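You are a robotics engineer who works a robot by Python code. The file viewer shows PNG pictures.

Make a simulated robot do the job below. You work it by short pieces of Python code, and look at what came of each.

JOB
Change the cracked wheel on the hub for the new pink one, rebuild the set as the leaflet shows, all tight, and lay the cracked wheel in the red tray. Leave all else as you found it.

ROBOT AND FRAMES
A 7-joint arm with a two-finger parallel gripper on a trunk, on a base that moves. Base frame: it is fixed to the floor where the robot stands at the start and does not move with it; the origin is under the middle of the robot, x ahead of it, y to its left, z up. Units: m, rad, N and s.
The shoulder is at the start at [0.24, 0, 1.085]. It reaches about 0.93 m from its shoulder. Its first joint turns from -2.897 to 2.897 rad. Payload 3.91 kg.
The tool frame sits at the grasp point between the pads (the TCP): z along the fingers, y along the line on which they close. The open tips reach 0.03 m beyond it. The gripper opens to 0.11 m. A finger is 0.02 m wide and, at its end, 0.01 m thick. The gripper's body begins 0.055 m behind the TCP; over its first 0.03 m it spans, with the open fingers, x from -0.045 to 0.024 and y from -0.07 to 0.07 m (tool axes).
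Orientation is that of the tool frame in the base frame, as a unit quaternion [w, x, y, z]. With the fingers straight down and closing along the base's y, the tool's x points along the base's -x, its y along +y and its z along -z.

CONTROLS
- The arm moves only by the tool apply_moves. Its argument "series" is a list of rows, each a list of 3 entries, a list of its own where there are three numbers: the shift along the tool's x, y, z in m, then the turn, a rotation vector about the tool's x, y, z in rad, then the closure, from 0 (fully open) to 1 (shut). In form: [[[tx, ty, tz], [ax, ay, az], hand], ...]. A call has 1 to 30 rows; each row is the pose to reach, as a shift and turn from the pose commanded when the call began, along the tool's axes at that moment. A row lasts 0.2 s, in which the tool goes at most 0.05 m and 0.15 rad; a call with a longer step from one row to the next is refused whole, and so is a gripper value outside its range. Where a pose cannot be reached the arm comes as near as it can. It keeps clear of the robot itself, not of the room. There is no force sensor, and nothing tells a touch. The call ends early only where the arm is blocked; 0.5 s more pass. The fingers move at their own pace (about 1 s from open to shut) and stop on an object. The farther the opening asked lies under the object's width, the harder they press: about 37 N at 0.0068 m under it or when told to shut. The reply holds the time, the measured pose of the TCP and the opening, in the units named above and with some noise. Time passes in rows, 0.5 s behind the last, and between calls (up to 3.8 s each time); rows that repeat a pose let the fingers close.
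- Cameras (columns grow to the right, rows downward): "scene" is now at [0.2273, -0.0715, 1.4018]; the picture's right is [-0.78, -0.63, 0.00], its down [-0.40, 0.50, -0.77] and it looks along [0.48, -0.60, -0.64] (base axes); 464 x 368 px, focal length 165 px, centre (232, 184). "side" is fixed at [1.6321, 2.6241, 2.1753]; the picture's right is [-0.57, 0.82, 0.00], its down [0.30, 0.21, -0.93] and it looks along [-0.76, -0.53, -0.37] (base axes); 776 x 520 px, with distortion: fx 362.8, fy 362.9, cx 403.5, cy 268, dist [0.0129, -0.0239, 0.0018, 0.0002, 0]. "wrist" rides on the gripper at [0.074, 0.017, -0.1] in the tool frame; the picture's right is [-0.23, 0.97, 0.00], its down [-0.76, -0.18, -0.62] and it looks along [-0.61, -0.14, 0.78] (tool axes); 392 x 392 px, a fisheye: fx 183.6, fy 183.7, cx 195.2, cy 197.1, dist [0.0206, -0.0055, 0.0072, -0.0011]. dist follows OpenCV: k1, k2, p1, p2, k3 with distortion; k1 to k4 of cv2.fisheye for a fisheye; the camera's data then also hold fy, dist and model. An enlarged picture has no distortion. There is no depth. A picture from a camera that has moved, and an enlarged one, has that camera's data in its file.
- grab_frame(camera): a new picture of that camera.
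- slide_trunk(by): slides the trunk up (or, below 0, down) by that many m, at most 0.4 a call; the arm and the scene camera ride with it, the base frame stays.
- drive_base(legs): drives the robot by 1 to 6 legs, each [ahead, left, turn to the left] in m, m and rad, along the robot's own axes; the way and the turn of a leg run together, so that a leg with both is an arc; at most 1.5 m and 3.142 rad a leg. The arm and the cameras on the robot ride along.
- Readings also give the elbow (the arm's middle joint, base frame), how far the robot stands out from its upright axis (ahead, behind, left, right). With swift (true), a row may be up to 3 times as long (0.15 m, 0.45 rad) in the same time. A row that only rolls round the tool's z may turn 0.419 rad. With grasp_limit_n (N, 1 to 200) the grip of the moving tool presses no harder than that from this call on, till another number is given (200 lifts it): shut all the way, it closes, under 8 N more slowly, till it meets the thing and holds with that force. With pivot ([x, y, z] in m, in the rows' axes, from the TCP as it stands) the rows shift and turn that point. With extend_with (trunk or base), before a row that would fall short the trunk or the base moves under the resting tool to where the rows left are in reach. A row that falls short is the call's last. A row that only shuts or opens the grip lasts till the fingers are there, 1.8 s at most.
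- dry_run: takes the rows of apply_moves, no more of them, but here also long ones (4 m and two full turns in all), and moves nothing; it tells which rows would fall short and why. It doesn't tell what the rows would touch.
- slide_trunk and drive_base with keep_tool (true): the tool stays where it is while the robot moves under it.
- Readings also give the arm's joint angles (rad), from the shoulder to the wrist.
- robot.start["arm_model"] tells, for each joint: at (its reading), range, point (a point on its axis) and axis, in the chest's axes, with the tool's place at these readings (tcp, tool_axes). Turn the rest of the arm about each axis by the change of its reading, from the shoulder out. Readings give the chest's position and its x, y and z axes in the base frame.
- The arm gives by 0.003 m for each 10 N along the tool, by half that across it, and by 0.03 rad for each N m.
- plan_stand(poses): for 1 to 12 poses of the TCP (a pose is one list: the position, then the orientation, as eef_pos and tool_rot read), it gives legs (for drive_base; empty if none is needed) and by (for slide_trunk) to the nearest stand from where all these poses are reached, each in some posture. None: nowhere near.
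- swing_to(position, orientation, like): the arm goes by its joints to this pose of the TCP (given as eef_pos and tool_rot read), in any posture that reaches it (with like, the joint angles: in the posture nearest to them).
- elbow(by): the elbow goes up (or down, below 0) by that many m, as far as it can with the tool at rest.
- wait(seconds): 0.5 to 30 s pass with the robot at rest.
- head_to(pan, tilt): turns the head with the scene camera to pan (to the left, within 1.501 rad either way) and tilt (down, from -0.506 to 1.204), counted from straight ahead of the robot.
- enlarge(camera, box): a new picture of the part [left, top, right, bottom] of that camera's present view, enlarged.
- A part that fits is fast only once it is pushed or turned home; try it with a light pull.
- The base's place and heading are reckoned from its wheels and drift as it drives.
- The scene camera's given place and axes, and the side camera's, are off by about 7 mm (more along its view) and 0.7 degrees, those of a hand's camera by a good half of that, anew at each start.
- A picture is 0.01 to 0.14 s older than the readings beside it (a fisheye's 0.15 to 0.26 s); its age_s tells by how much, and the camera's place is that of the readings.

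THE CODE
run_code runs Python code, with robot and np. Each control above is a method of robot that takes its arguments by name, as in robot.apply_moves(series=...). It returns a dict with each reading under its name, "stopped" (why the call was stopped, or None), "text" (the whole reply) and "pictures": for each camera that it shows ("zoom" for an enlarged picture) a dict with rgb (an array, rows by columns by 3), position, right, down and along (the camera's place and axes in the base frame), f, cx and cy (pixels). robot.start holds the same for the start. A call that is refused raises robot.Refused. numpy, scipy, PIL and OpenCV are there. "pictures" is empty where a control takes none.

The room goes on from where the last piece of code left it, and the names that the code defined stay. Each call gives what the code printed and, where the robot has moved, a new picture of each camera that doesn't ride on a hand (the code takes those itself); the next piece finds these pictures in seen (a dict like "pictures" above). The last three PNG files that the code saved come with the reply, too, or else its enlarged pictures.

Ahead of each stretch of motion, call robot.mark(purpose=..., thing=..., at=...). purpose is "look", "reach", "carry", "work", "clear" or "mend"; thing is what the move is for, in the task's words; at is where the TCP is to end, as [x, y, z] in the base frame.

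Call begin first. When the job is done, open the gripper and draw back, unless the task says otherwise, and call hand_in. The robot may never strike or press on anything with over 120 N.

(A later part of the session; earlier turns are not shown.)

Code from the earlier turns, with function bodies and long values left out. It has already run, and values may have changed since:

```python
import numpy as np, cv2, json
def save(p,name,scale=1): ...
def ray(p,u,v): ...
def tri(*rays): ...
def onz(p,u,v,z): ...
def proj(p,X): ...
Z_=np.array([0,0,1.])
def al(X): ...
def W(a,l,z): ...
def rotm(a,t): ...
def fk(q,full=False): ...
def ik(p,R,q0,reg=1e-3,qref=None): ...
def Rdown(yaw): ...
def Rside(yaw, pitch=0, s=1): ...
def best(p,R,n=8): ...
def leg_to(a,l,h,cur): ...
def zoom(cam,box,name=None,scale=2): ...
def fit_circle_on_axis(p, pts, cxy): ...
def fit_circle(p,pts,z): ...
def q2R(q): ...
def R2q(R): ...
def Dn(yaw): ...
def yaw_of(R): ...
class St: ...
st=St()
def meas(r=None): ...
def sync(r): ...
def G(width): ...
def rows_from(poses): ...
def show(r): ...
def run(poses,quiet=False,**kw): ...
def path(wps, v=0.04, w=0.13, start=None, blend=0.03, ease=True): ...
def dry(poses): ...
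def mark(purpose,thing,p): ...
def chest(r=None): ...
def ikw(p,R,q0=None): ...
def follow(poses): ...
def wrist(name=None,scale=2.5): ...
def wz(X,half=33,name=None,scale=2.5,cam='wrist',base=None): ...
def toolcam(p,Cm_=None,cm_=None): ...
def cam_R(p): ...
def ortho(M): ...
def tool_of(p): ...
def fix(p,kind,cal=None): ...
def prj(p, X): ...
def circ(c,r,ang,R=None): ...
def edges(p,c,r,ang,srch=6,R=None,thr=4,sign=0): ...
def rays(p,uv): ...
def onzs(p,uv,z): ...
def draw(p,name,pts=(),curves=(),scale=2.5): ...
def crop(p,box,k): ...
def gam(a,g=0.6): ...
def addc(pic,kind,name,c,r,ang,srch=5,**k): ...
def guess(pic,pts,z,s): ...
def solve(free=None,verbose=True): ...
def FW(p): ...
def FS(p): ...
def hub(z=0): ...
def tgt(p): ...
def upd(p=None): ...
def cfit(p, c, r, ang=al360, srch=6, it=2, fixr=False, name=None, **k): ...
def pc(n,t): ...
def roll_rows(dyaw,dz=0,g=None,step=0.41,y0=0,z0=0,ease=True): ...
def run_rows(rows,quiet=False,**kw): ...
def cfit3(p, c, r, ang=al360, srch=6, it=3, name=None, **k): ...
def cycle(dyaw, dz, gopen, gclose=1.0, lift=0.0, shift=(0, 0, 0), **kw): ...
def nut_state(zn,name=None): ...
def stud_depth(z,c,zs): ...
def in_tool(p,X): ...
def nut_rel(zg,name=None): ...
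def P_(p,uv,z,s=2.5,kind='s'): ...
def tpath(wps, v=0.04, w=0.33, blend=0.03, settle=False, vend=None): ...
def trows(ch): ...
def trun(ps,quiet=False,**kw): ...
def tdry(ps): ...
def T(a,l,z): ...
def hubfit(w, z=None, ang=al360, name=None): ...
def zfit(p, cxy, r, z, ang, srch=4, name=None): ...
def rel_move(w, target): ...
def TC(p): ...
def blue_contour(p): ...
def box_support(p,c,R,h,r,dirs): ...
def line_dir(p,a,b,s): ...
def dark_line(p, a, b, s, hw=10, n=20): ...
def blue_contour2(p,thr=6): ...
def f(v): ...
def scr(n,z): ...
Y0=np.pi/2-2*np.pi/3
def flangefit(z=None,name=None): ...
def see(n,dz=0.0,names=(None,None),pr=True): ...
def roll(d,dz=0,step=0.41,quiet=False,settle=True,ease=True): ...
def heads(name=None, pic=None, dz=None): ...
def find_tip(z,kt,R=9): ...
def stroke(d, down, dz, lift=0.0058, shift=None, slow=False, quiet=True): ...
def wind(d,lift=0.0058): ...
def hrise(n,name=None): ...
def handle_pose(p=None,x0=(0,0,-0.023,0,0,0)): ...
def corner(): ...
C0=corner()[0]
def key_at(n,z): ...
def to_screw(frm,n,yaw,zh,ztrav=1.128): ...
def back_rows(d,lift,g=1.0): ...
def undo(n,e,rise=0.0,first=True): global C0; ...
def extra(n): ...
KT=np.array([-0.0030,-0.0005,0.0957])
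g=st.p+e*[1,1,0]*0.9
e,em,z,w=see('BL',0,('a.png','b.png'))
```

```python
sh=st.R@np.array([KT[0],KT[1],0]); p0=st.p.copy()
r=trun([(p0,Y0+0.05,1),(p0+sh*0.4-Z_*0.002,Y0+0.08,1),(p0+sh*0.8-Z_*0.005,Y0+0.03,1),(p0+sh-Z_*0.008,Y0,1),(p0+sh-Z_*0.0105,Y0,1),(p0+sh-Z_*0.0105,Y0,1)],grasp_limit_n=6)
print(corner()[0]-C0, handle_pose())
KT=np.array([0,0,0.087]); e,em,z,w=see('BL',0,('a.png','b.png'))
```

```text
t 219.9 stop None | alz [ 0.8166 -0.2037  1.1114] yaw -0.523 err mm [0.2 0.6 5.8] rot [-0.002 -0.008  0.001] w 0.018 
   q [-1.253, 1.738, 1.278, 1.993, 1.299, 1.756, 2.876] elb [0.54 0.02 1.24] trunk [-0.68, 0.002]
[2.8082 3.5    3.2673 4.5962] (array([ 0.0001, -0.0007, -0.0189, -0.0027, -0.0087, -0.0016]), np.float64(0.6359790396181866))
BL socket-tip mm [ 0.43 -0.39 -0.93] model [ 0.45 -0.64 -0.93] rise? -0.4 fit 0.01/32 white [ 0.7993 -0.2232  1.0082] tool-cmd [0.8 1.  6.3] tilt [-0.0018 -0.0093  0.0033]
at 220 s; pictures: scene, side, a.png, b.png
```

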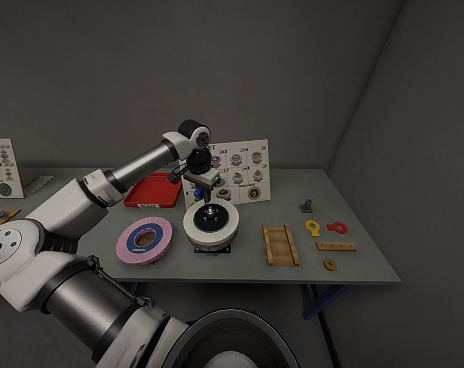

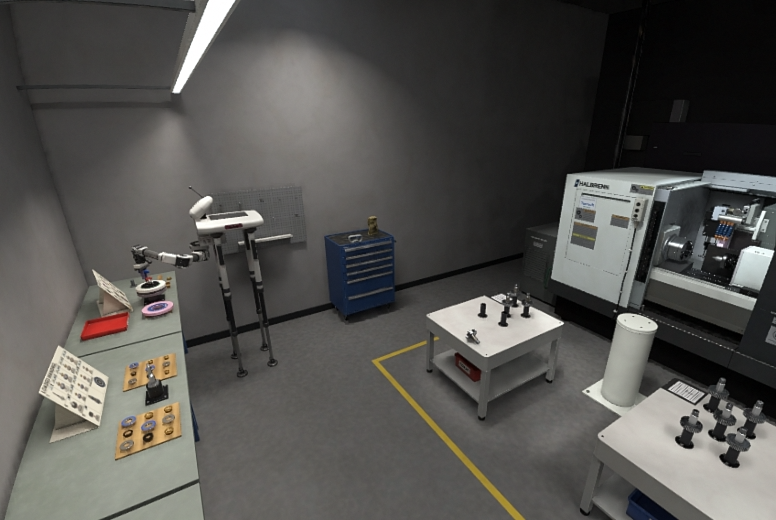

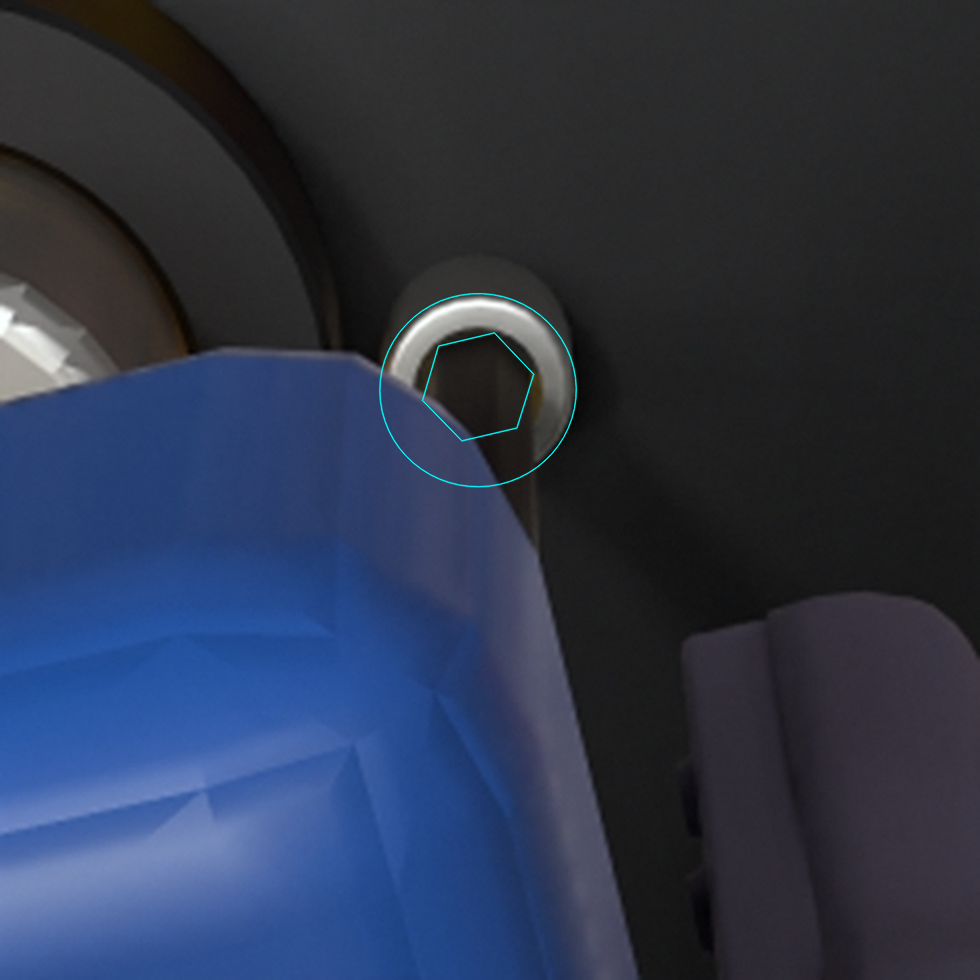

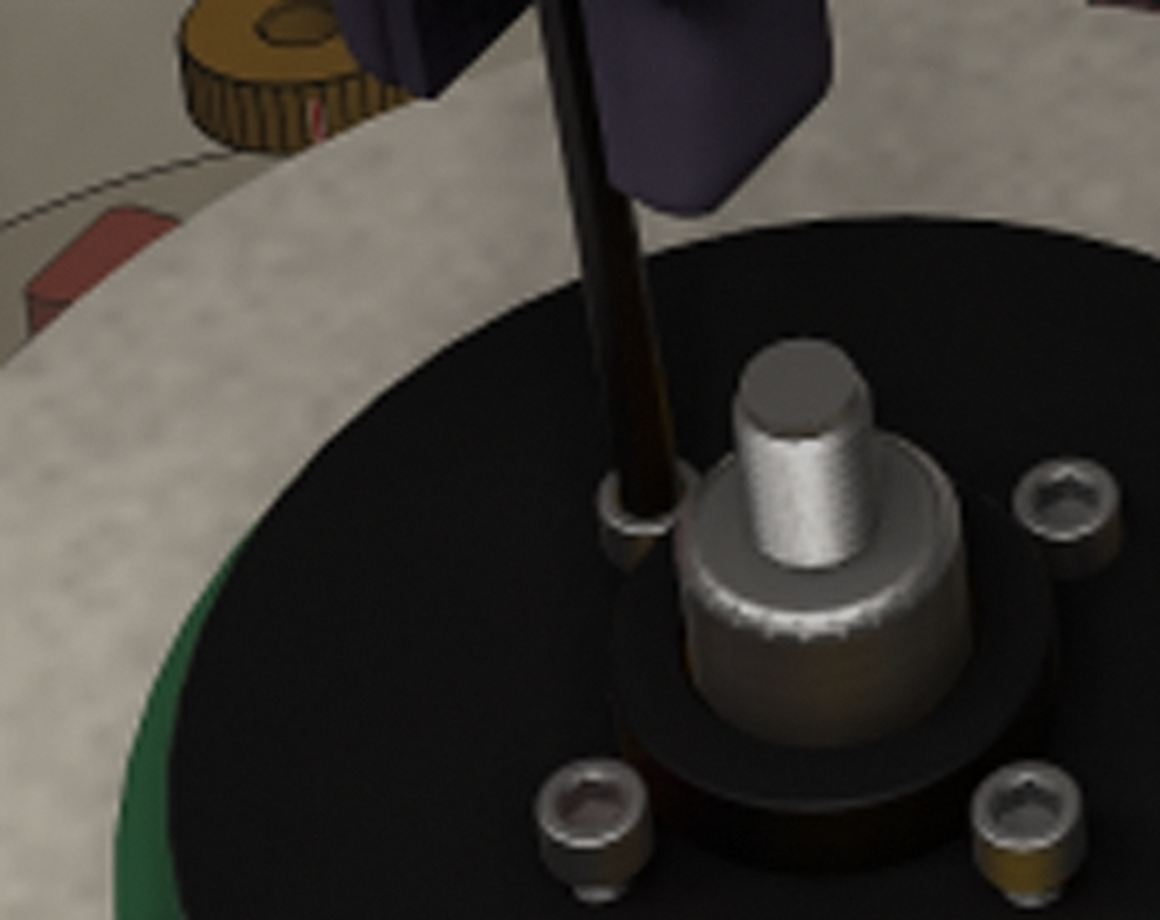

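```python
p0=st.p.copy()
r=trun([(p0-Z_*0.001,Y0,1),(p0-Z_*0.002,Y0,1),(p0-Z_*0.002,Y0,1)],grasp_limit_n=3)
print(corner()[0]-C0)
r=trun([(p0-Z_*0.002,Y0,1),(p0-Z_*0.001,Y0,1),(p0+Z_*0.0005,Y0,1),(p0+Z_*0.0005,Y0,1)],grasp_limit_n=200)
print(corner()[0]-C0, handle_pose())
e,em,z,w=see('BL',0,('a.png','b.png'))
```

```text
t 220.6 stop None | alz [ 0.8172 -0.2043  1.1069] yaw -0.521 err mm [0.8 0.  3.3] rot [-0.    -0.002  0.002] w 0.018 
   q [-1.251, 1.737, 1.286, 1.993, 1.302, 1.756, 2.875] elb [0.55 0.02 1.23] trunk [-0.68, 0.002]
[-23.5973 -25.25   -24.2403 -15.9099]
t 221.5 stop None | alz [ 0.8171 -0.2044  1.1065] yaw -0.521 err mm [ 0.8 -0.1  0.4] rot [-0.    -0.004  0.002] w 0.017 
   q [-1.251, 1.737, 1.286, 1.995, 1.302, 1.754, 2.875] elb [0.55 0.02 1.23] trunk [-0.68, 0.002]
[-31.7304 -33.75   -32.8901 -21.9203] (array([ 0.0002, -0.0005, -0.0255, -0.0027, -0.0099, -0.0023]), np.float64(0.6056866337313613))
BL socket-tip mm [ 0.48 -0.3   4.86] model [ 0.54 -0.45  4.86] rise? -0.3 fit 0.01/34 white [ 0.7987 -0.2243  1.0094] tool-cmd [ 0.5 -0.4  1.2] tilt [-0.0009 -0.005   0.0023]
at 222 s; pictures: scene, side, a.png, b.png
```

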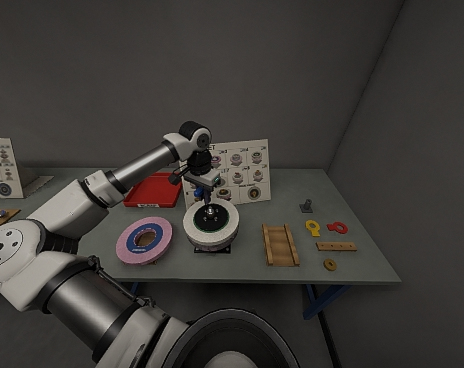

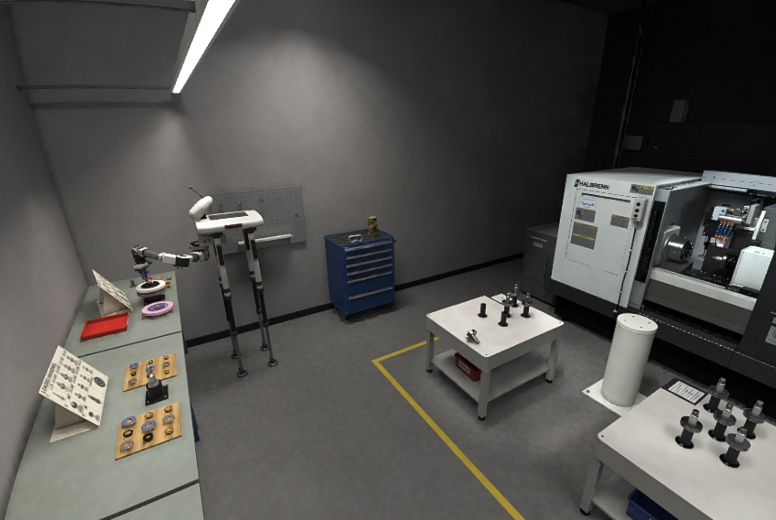

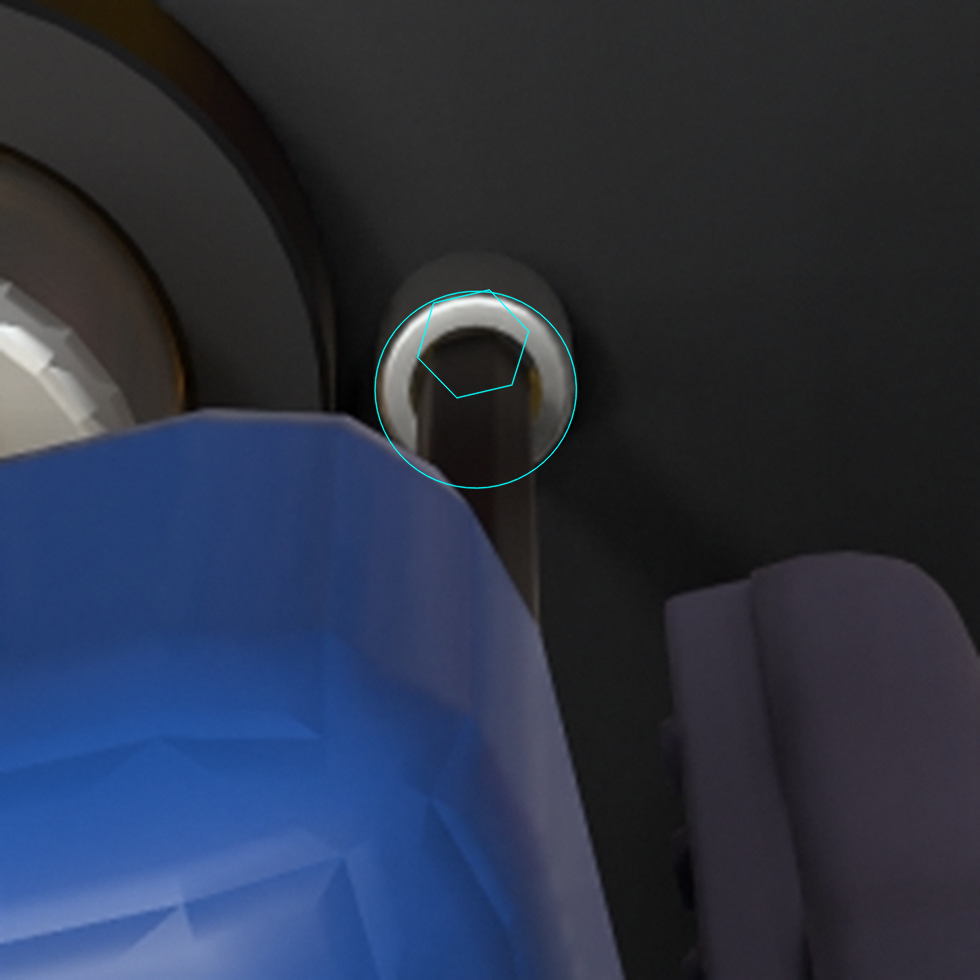

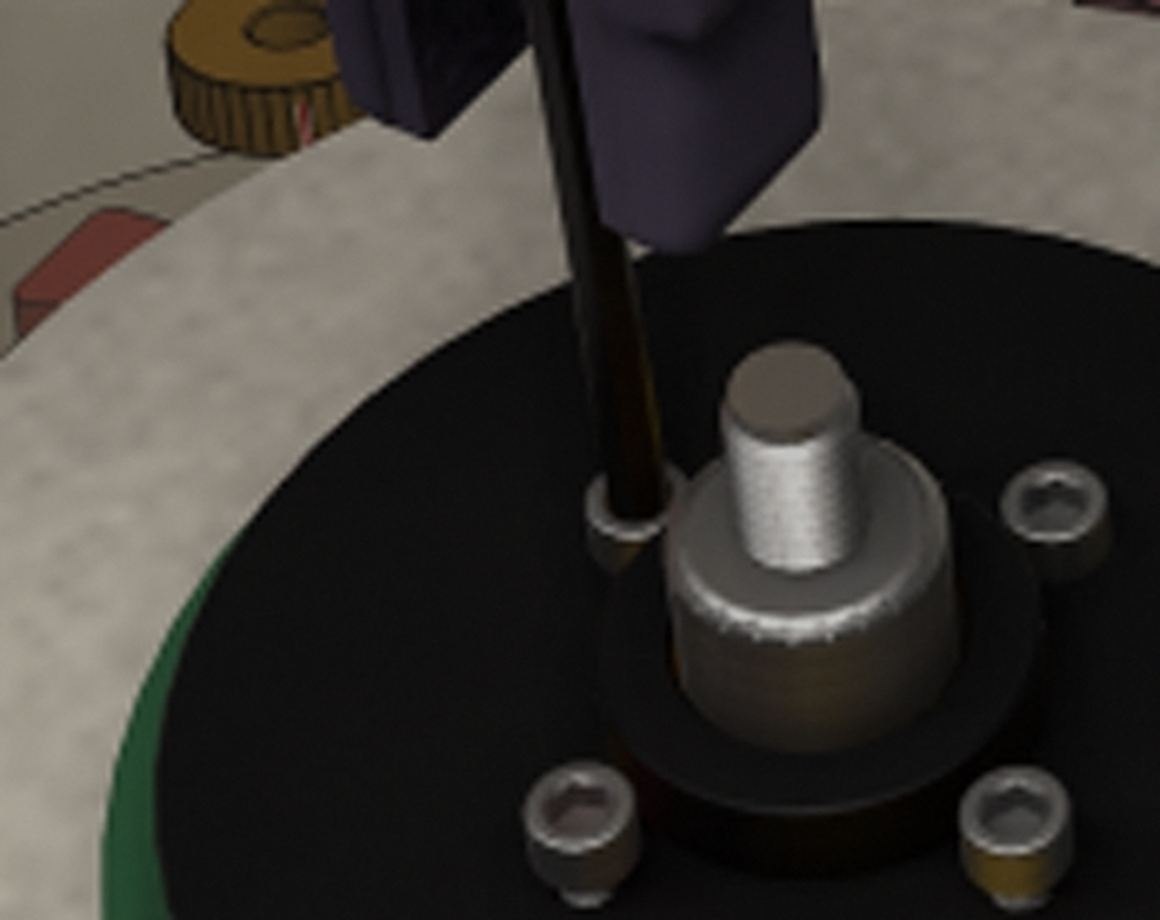

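```python
KT=np.array([-0.0005,0,0.0843]); ZK=1.1077; C0=corner()[0]
mark('work','back left screw',key_at('BL',ZK))
print(undo('BL',np.zeros(3)))
```

```text
BL 0 rise 0.70 zerr 2.7 slip [ 0.2  0.2  0.5 -0.4] 0.017 229.4
BL socket-tip mm [ 0.15 -0.05 -4.22] model [ 0.19 -0.26 -4.22] rise? 0.3 fit 0.01/34 white [ 0.7993 -0.2235  1.0092] tool-cmd [1.2 0.3 2. ] tilt [ 0.0002 -0.003   0.0003]
BL 1 rise 1.55 zerr 2.6 slip [0.4 0.5 1.  0. ] 0.017 237.2
BL socket-tip mm [ 0.42  0.2  -3.3 ] model [ 0.39 -0.03 -3.3 ] rise? 1.2 fit 0.01/34 white [ 0.7991 -0.2229  1.0107] tool-cmd [0.5 1.  2.6] tilt [-0.0026 -0.005  -0.0016]
BL 2 rise 2.40 zerr 1.7 slip [0.1 0.2 0.5 0.2] 0.017 244.8
BL socket-tip mm [ 0.79 -1.2  -3.9 ] model [ 0.83 -1.55 -3.9 ] rise? 1.7 fit 0.01/32 white [ 0.7993 -0.2237  1.0092] tool-cmd [0.4 1.4 1.7] tilt [-0.0004  0.0004 -0.0005]
BL 3 rise 3.10 zerr 3.8 slip [0.9 0.5 1.2 0.7] 0.017 252.8
BL socket-tip mm [-0.34  1.46 -4.28] model [-0.22  1.33 -4.28] rise? 2.6 fit 0.01/34 white [ 0.8002 -0.2227  1.0083] tool-cmd [1.6 0.8 1.1] tilt [-0.0052 -0.0017  0.0009]
BL last stroke: rise 4.35 zerr 4.6 {'FR': (np.float64(3.5), 92), 'BL': (np.float64(4.6), 82), 'FL': (np.float64(3.95), 93), 'BR': (np.float64(-0.15), 80)} [-0.2972  0.      0.8974 -1.2374]
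True
at 257 s; pictures: scene, side, a.png, c.png
```

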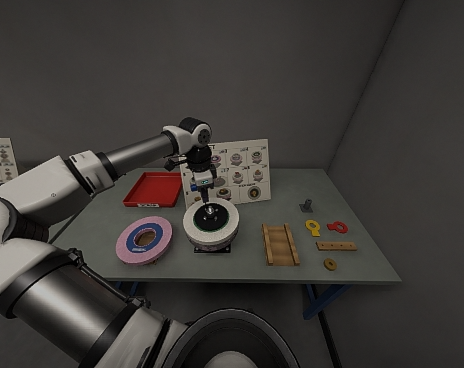

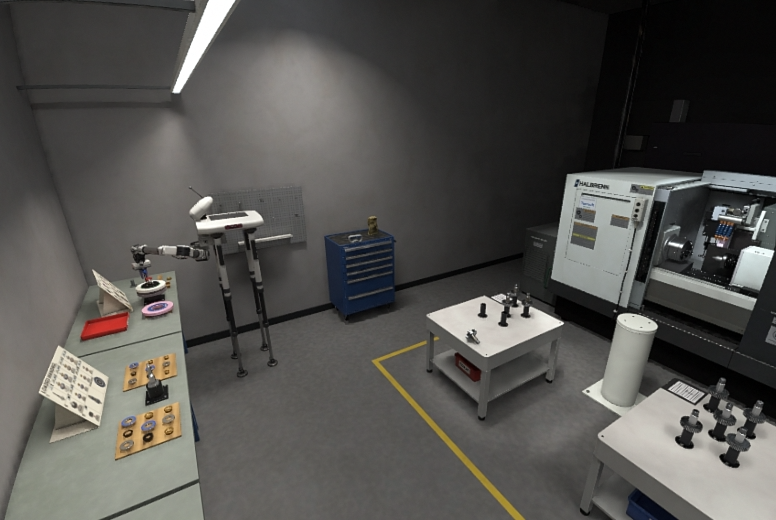

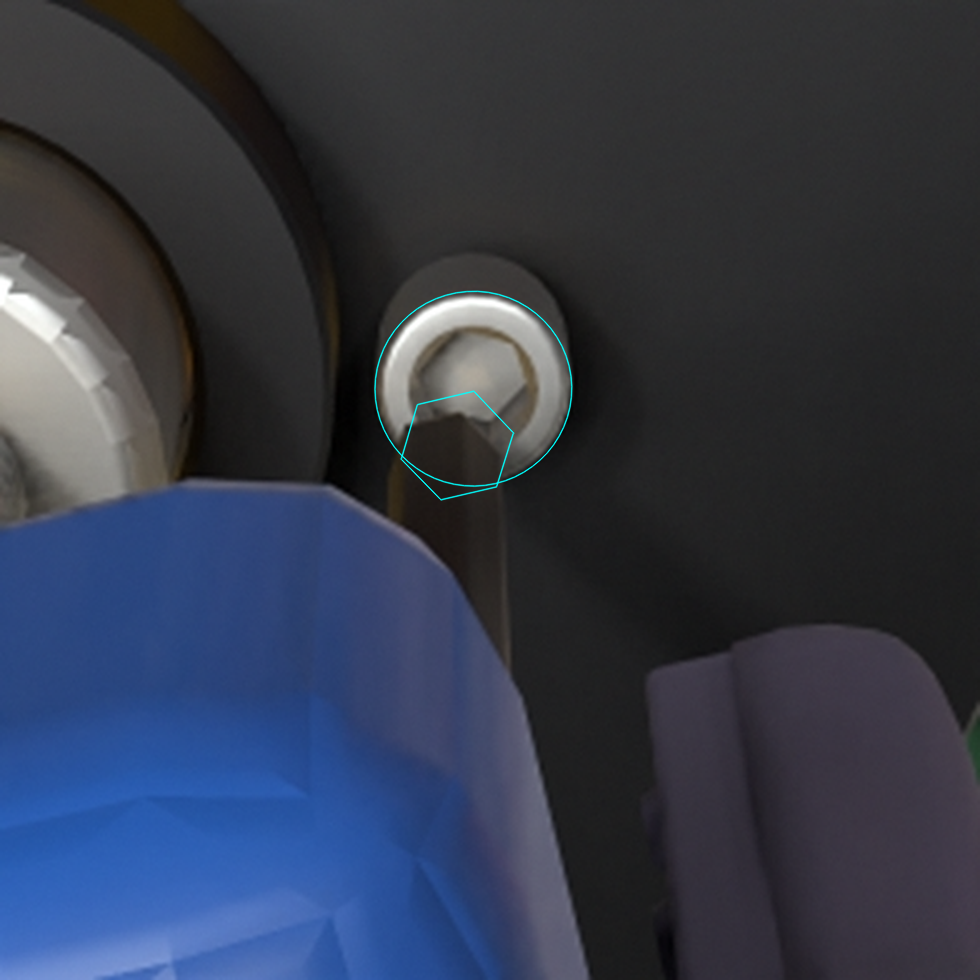

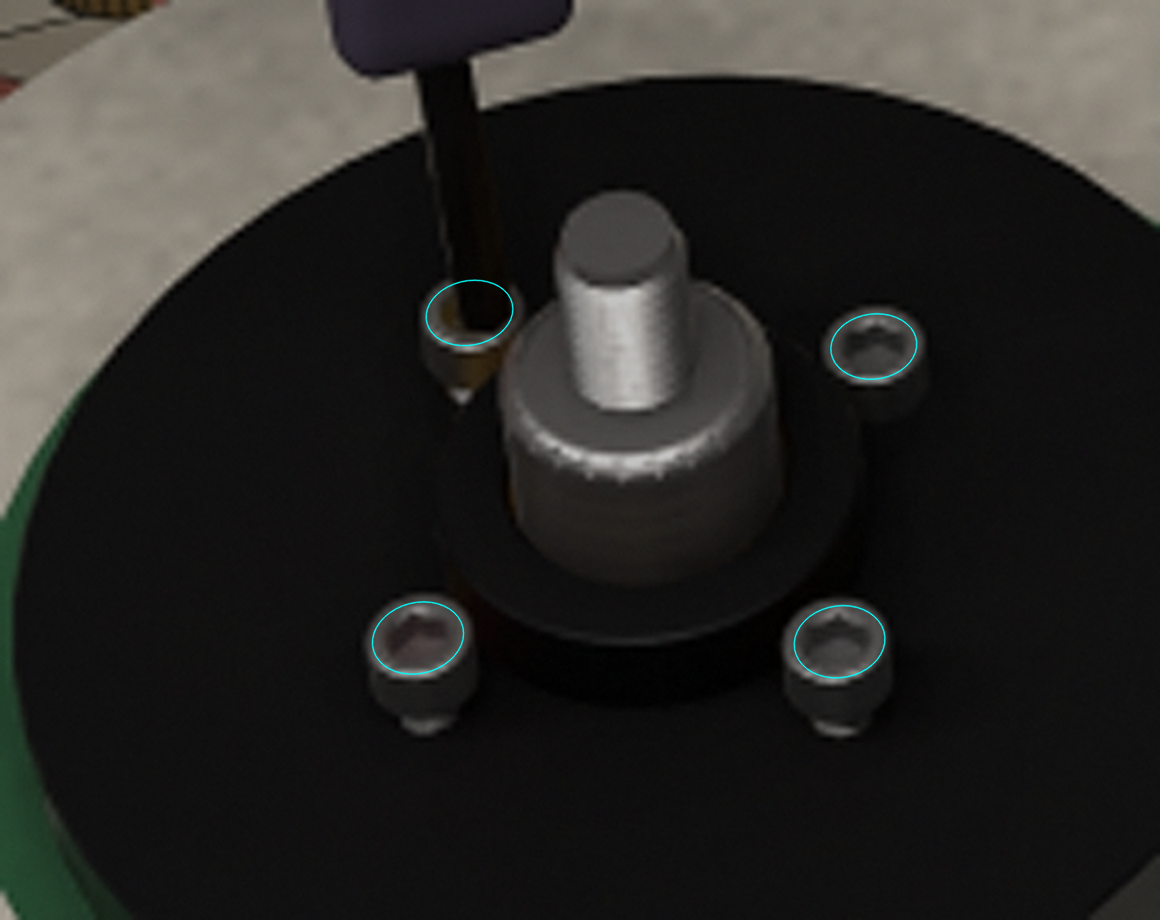

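```python
KT=np.array([-0.0013,-0.0007,0.0843])
p0=st.p.copy(); y0=st.yaw
r=trun([(p0+Z_*0.002,y0-0.01,1),(p0+Z_*0.004,y0-0.02,1),(p0+Z_*0.0065,y0-0.02,1),(p0+Z_*0.009,y0-0.02,1),(p0+Z_*0.009,y0-0.02,1)])
print(hrise('BL','c.png'),corner()[0]-C0)
e,em,z,w=see('BL',0.004,('a.png',None)); print(find_tip(z,KT))
```

```text
t 258.2 stop None | alz [ 0.8171 -0.2041  1.1182] yaw -1.223 err mm [-0.  -0.1  0.6] rot [-0.002 -0.004  0.004] w 0.017 
   q [-1.3, 1.955, 1.384, 1.976, 1.147, 1.576, -2.628] elb [0.52 0.01 1.31] trunk [-0.68, 0.002]
(np.float64(0.0043), {'FR': (np.float64(3.55), 94), 'BL': (np.float64(4.55), 77), 'FL': (np.float64(4.0), 91), 'BR': (np.float64(-0.05), 80)}) [ 0.307   0.      1.3033 -1.0607]
BL socket-tip mm [-0.56  1.15 -5.22] model [-0.93  0.87 -5.22] rise? 3.4 fit 0.01/32 white [ 0.7989 -0.2251  1.0096] tool-cmd [ 1.7 -1.   1.3] tilt [-0.0054 -0.0043  0.0039]
(array([-0.0017, -0.0007,  0.0843]), np.float64(0.28597107267909544))
at 258 s; pictures: scene, side, c.png, a.png
```

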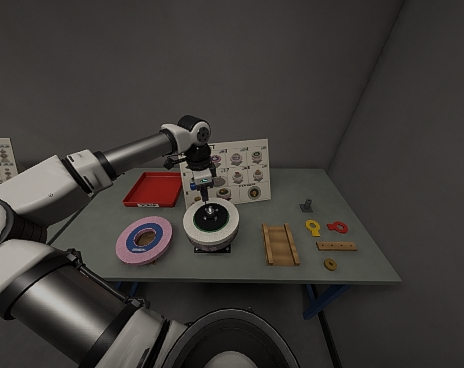

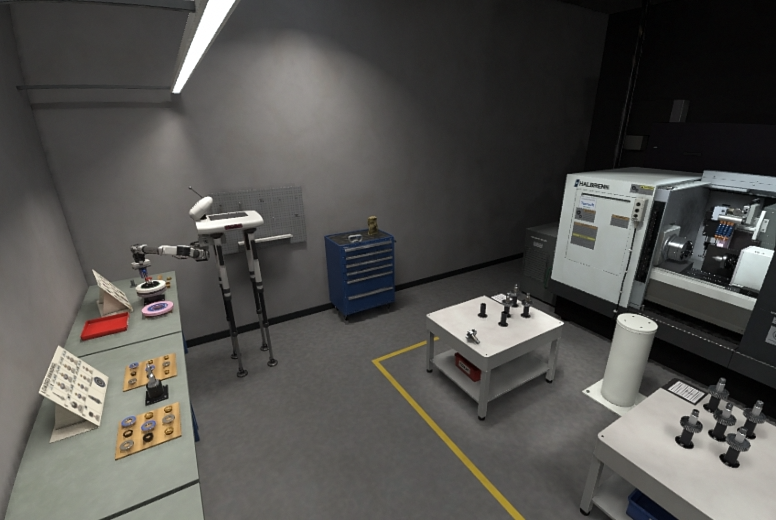

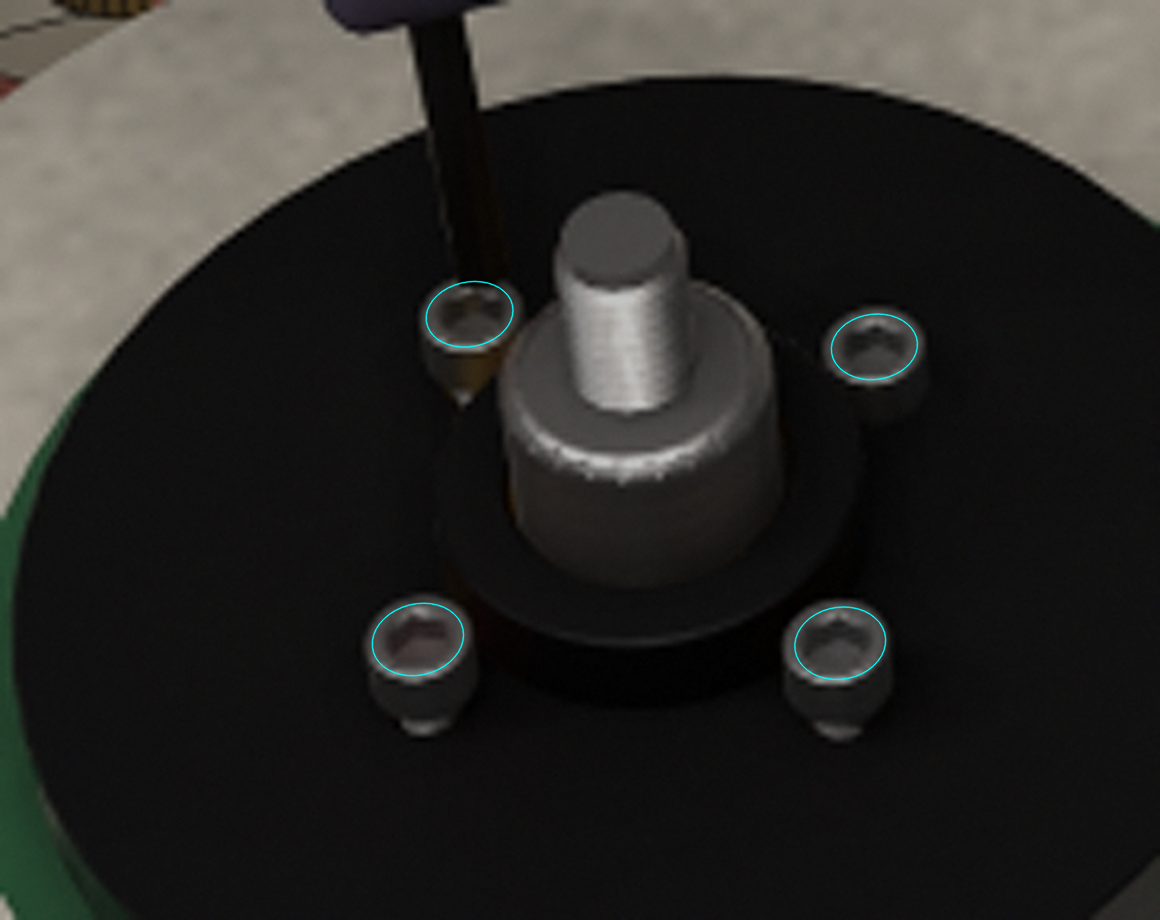

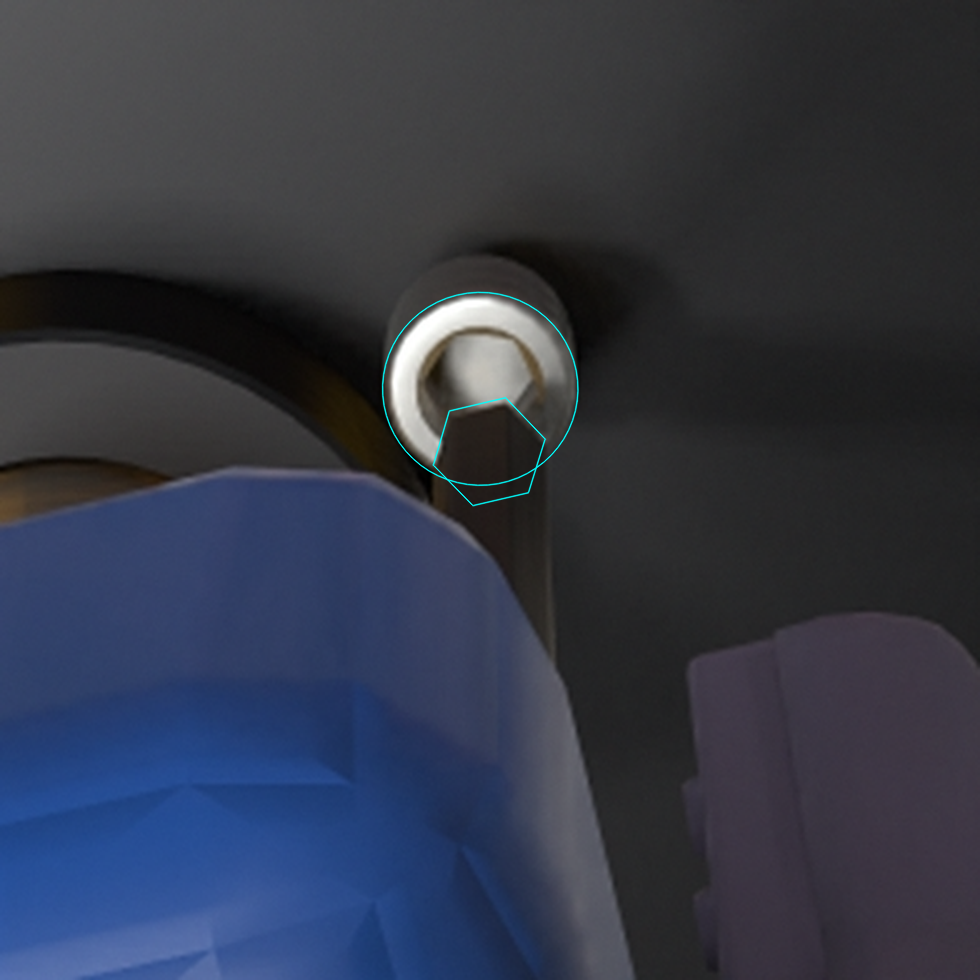

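```python
KT=np.array([-0.0014,-0.0007,0.0843]); FRc=np.array([0.7782,-0.2418])
mark('work','back right screw',key_at('BR',ZK))
to_screw('BL','BR',Y0,ZK+0.004,ztrav=st.p[2]+0.001)
e,em,z,w=see('BR',0,('b.png',None)); sl=corner()[0]-C0; print(find_tip(z,KT),sl,heads())
if abs(sl).max()<5 and np.linalg.norm(e[:2])<0.0018: print(undo('BR',e))
```

```text
t 262.3 stop None | alz [ 0.8167 -0.2427  1.112 ] yaw -0.521 err mm [ 0.3 -0.9  0.3] rot [-0.002 -0.002  0.002] w 0.017 
   q [-1.18, 1.759, 1.274, 2.009, 1.272, 1.749, 2.782] elb [0.57 0.01 1.24] trunk [-0.68, 0.002]
BR socket-tip mm [-0.81  0.64 -5.15] model [-0.82  0.34 -5.15] rise? -0.5 fit 0.01/34 white [ 0.7985 -0.2244  1.0072] tool-cmd [ 0.7 -0.5  0.7] tilt [-0.0028 -0.0046  0.0025]
(array([-0.0018, -0.0005,  0.0843]), np.float64(0.24708490643432057)) [ 1.2707  1.5     1.4527 -0.8839] {'FR': (np.float64(3.4), 91), 'BL': (np.float64(4.45), 74), 'FL': (np.float64(3.8), 96), 'BR': (np.float64(-0.3), 82)}
BR 0 rise 0.50 zerr 1.8 slip [ 1.   0.8  0.9 -1.2] 0.017 270.5
BR socket-tip mm [-0.28 -0.02 -4.52] model [-0.13 -0.16 -4.52] rise? 0.0 fit 0.01/34 white [ 0.7997 -0.2238  1.0092] tool-cmd [2.1 0.1 2. ] tilt [-0.0023 -0.0021  0.0015]
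BR 1 rise 1.55 zerr 1.9 slip [ 0.9  1.   0.7 -1.2] 0.017 278.2
BR socket-tip mm [ 1.07 -0.2  -4.02] model [ 0.95 -0.43 -4.02] rise? 1.4 fit 0.01/34 white [ 0.798  -0.2239  1.0099] tool-cmd [-0.6  0.5  2.8] tilt [-0.0045 -0.0041 -0.0009]
BR 2 rise 2.25 zerr 1.6 slip [ 0.9  0.5  0.8 -0.9] 0.017 285.8
BR socket-tip mm [ 0.17  0.08 -4.18] model [ 0.91  0.46 -4.18] rise? 1.6 fit 0.01/34 white [ 0.8    -0.2237  1.0104] tool-cmd [ 1.  -0.1  3.1] tilt [-0.0043 -0.0001  0.0033]
BR 3 rise 3.15 zerr 1.4 slip [ 0.6  0.5  0.4 -1.2] 0.017 293.7
BR socket-tip mm [-0.42 -0.17 -4.23] model [-0.53 -0.64 -4.23] rise? 2.6 fit 0.01/34 white [ 0.8001 -0.2239  1.0093] tool-cmd [2.1 0.4 2.3] tilt [-0.001  -0.0028  0.0009]
BR last stroke: rise 3.40 zerr 1.0 {'FR': (np.float64(3.5), 90), 'BL': (np.float64(4.5), 75), 'FL': (np.float64(3.85), 92), 'BR': (np.float64(3.35), 96)} [-0.3024 -0.75    0.513  -2.2981]
True
at 298 s; pictures: scene, side, b.png, a.png, c.png
```

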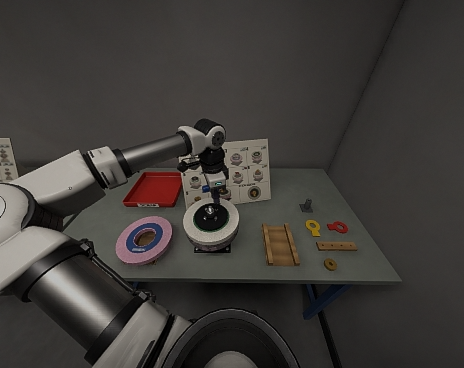

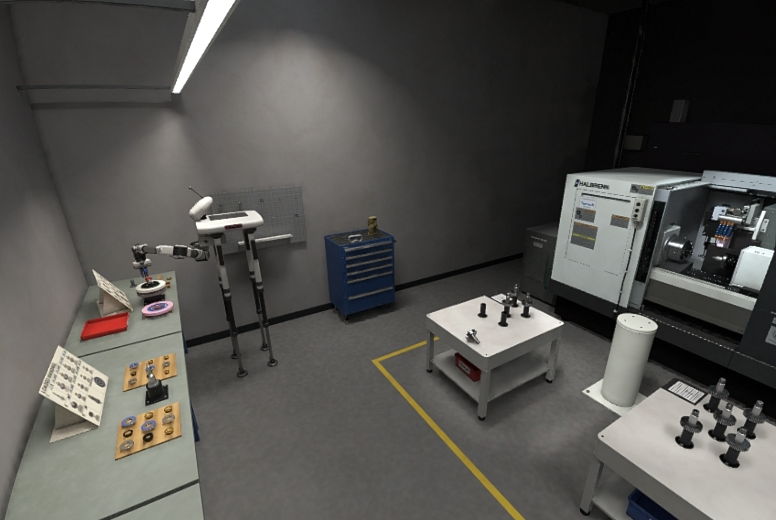

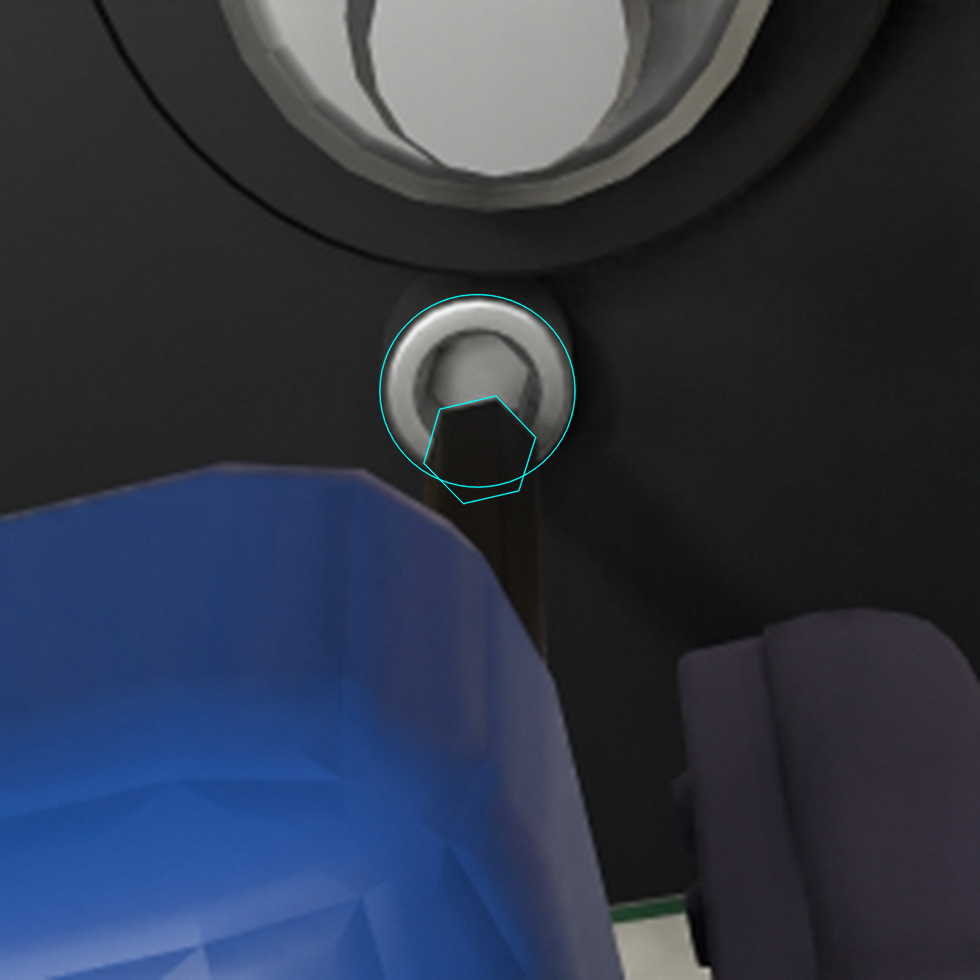

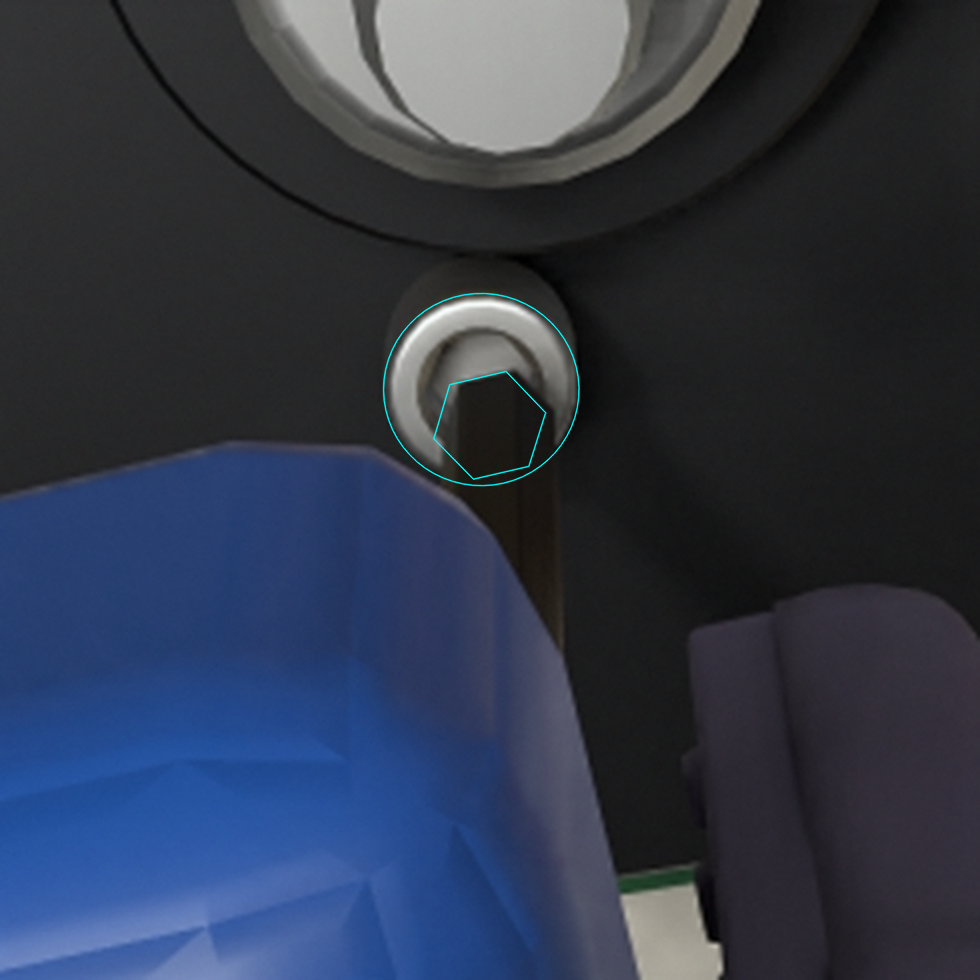

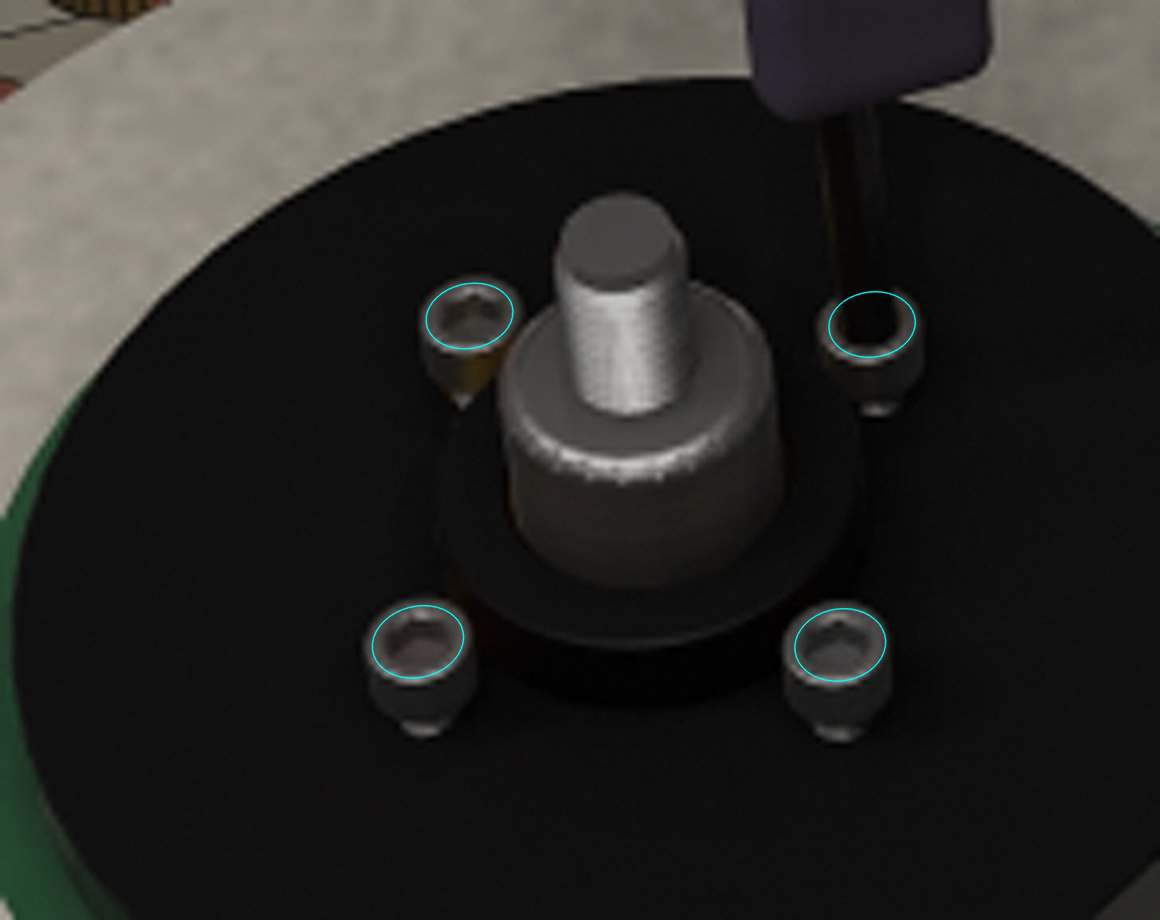

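```python
extra('BR')
p0=st.p.copy(); y0=st.yaw
r=trun([(p0+Z_*0.002,y0-0.01,1),(p0+Z_*0.004,y0-0.02,1),(p0+Z_*0.0065,y0-0.02,1),(p0+Z_*0.009,y0-0.02,1),(p0+Z_*0.009,y0-0.02,1)])
print(hrise('BR','c.png'),corner()[0]-C0)
e,em,z,w=see('BR',0.004,('a.png',None)); print(find_tip(z,KT))
```

```text
BR after extra (np.float64(0.0040999999999999995), {'FR': (np.float64(3.55), 92), 'BL': (np.float64(4.55), 75), 'FL': (np.float64(4.0), 93), 'BR': (np.float64(4.05), 99)}) [-0.2419 -1.      0.5338 -2.6517] None
t 302.8 stop None | alz [ 0.8161 -0.2425  1.1186] yaw -1.228 err mm [-0.1 -0.9  1. ] rot [-0.001 -0.002 -0.002] w 0.017 
   q [-1.232, 1.977, 1.388, 2.002, 1.129, 1.557, -2.716] elb [ 0.54 -0.01  1.32] trunk [-0.68, 0.002]
(np.float64(0.00405), {'FR': (np.float64(3.55), 93), 'BL': (np.float64(4.55), 76), 'FL': (np.float64(4.0), 93), 'BR': (np.float64(4.0), 85)}) [-0.2894 -1.      0.4275 -2.6517]
BR socket-tip mm [ 0.69  0.16 -4.96] model [ 0.32 -0.04 -4.96] rise? 3.6 fit 0.02/31 white [ 0.7978 -0.2251  1.0118] tool-cmd [ 0.3 -0.9  3.2] tilt [-0.0015 -0.0031 -0.0004]
(array([-0.0017, -0.0002,  0.0843]), np.float64(0.2019222418551591))
at 303 s; pictures: scene, side, c.png, a.png
```

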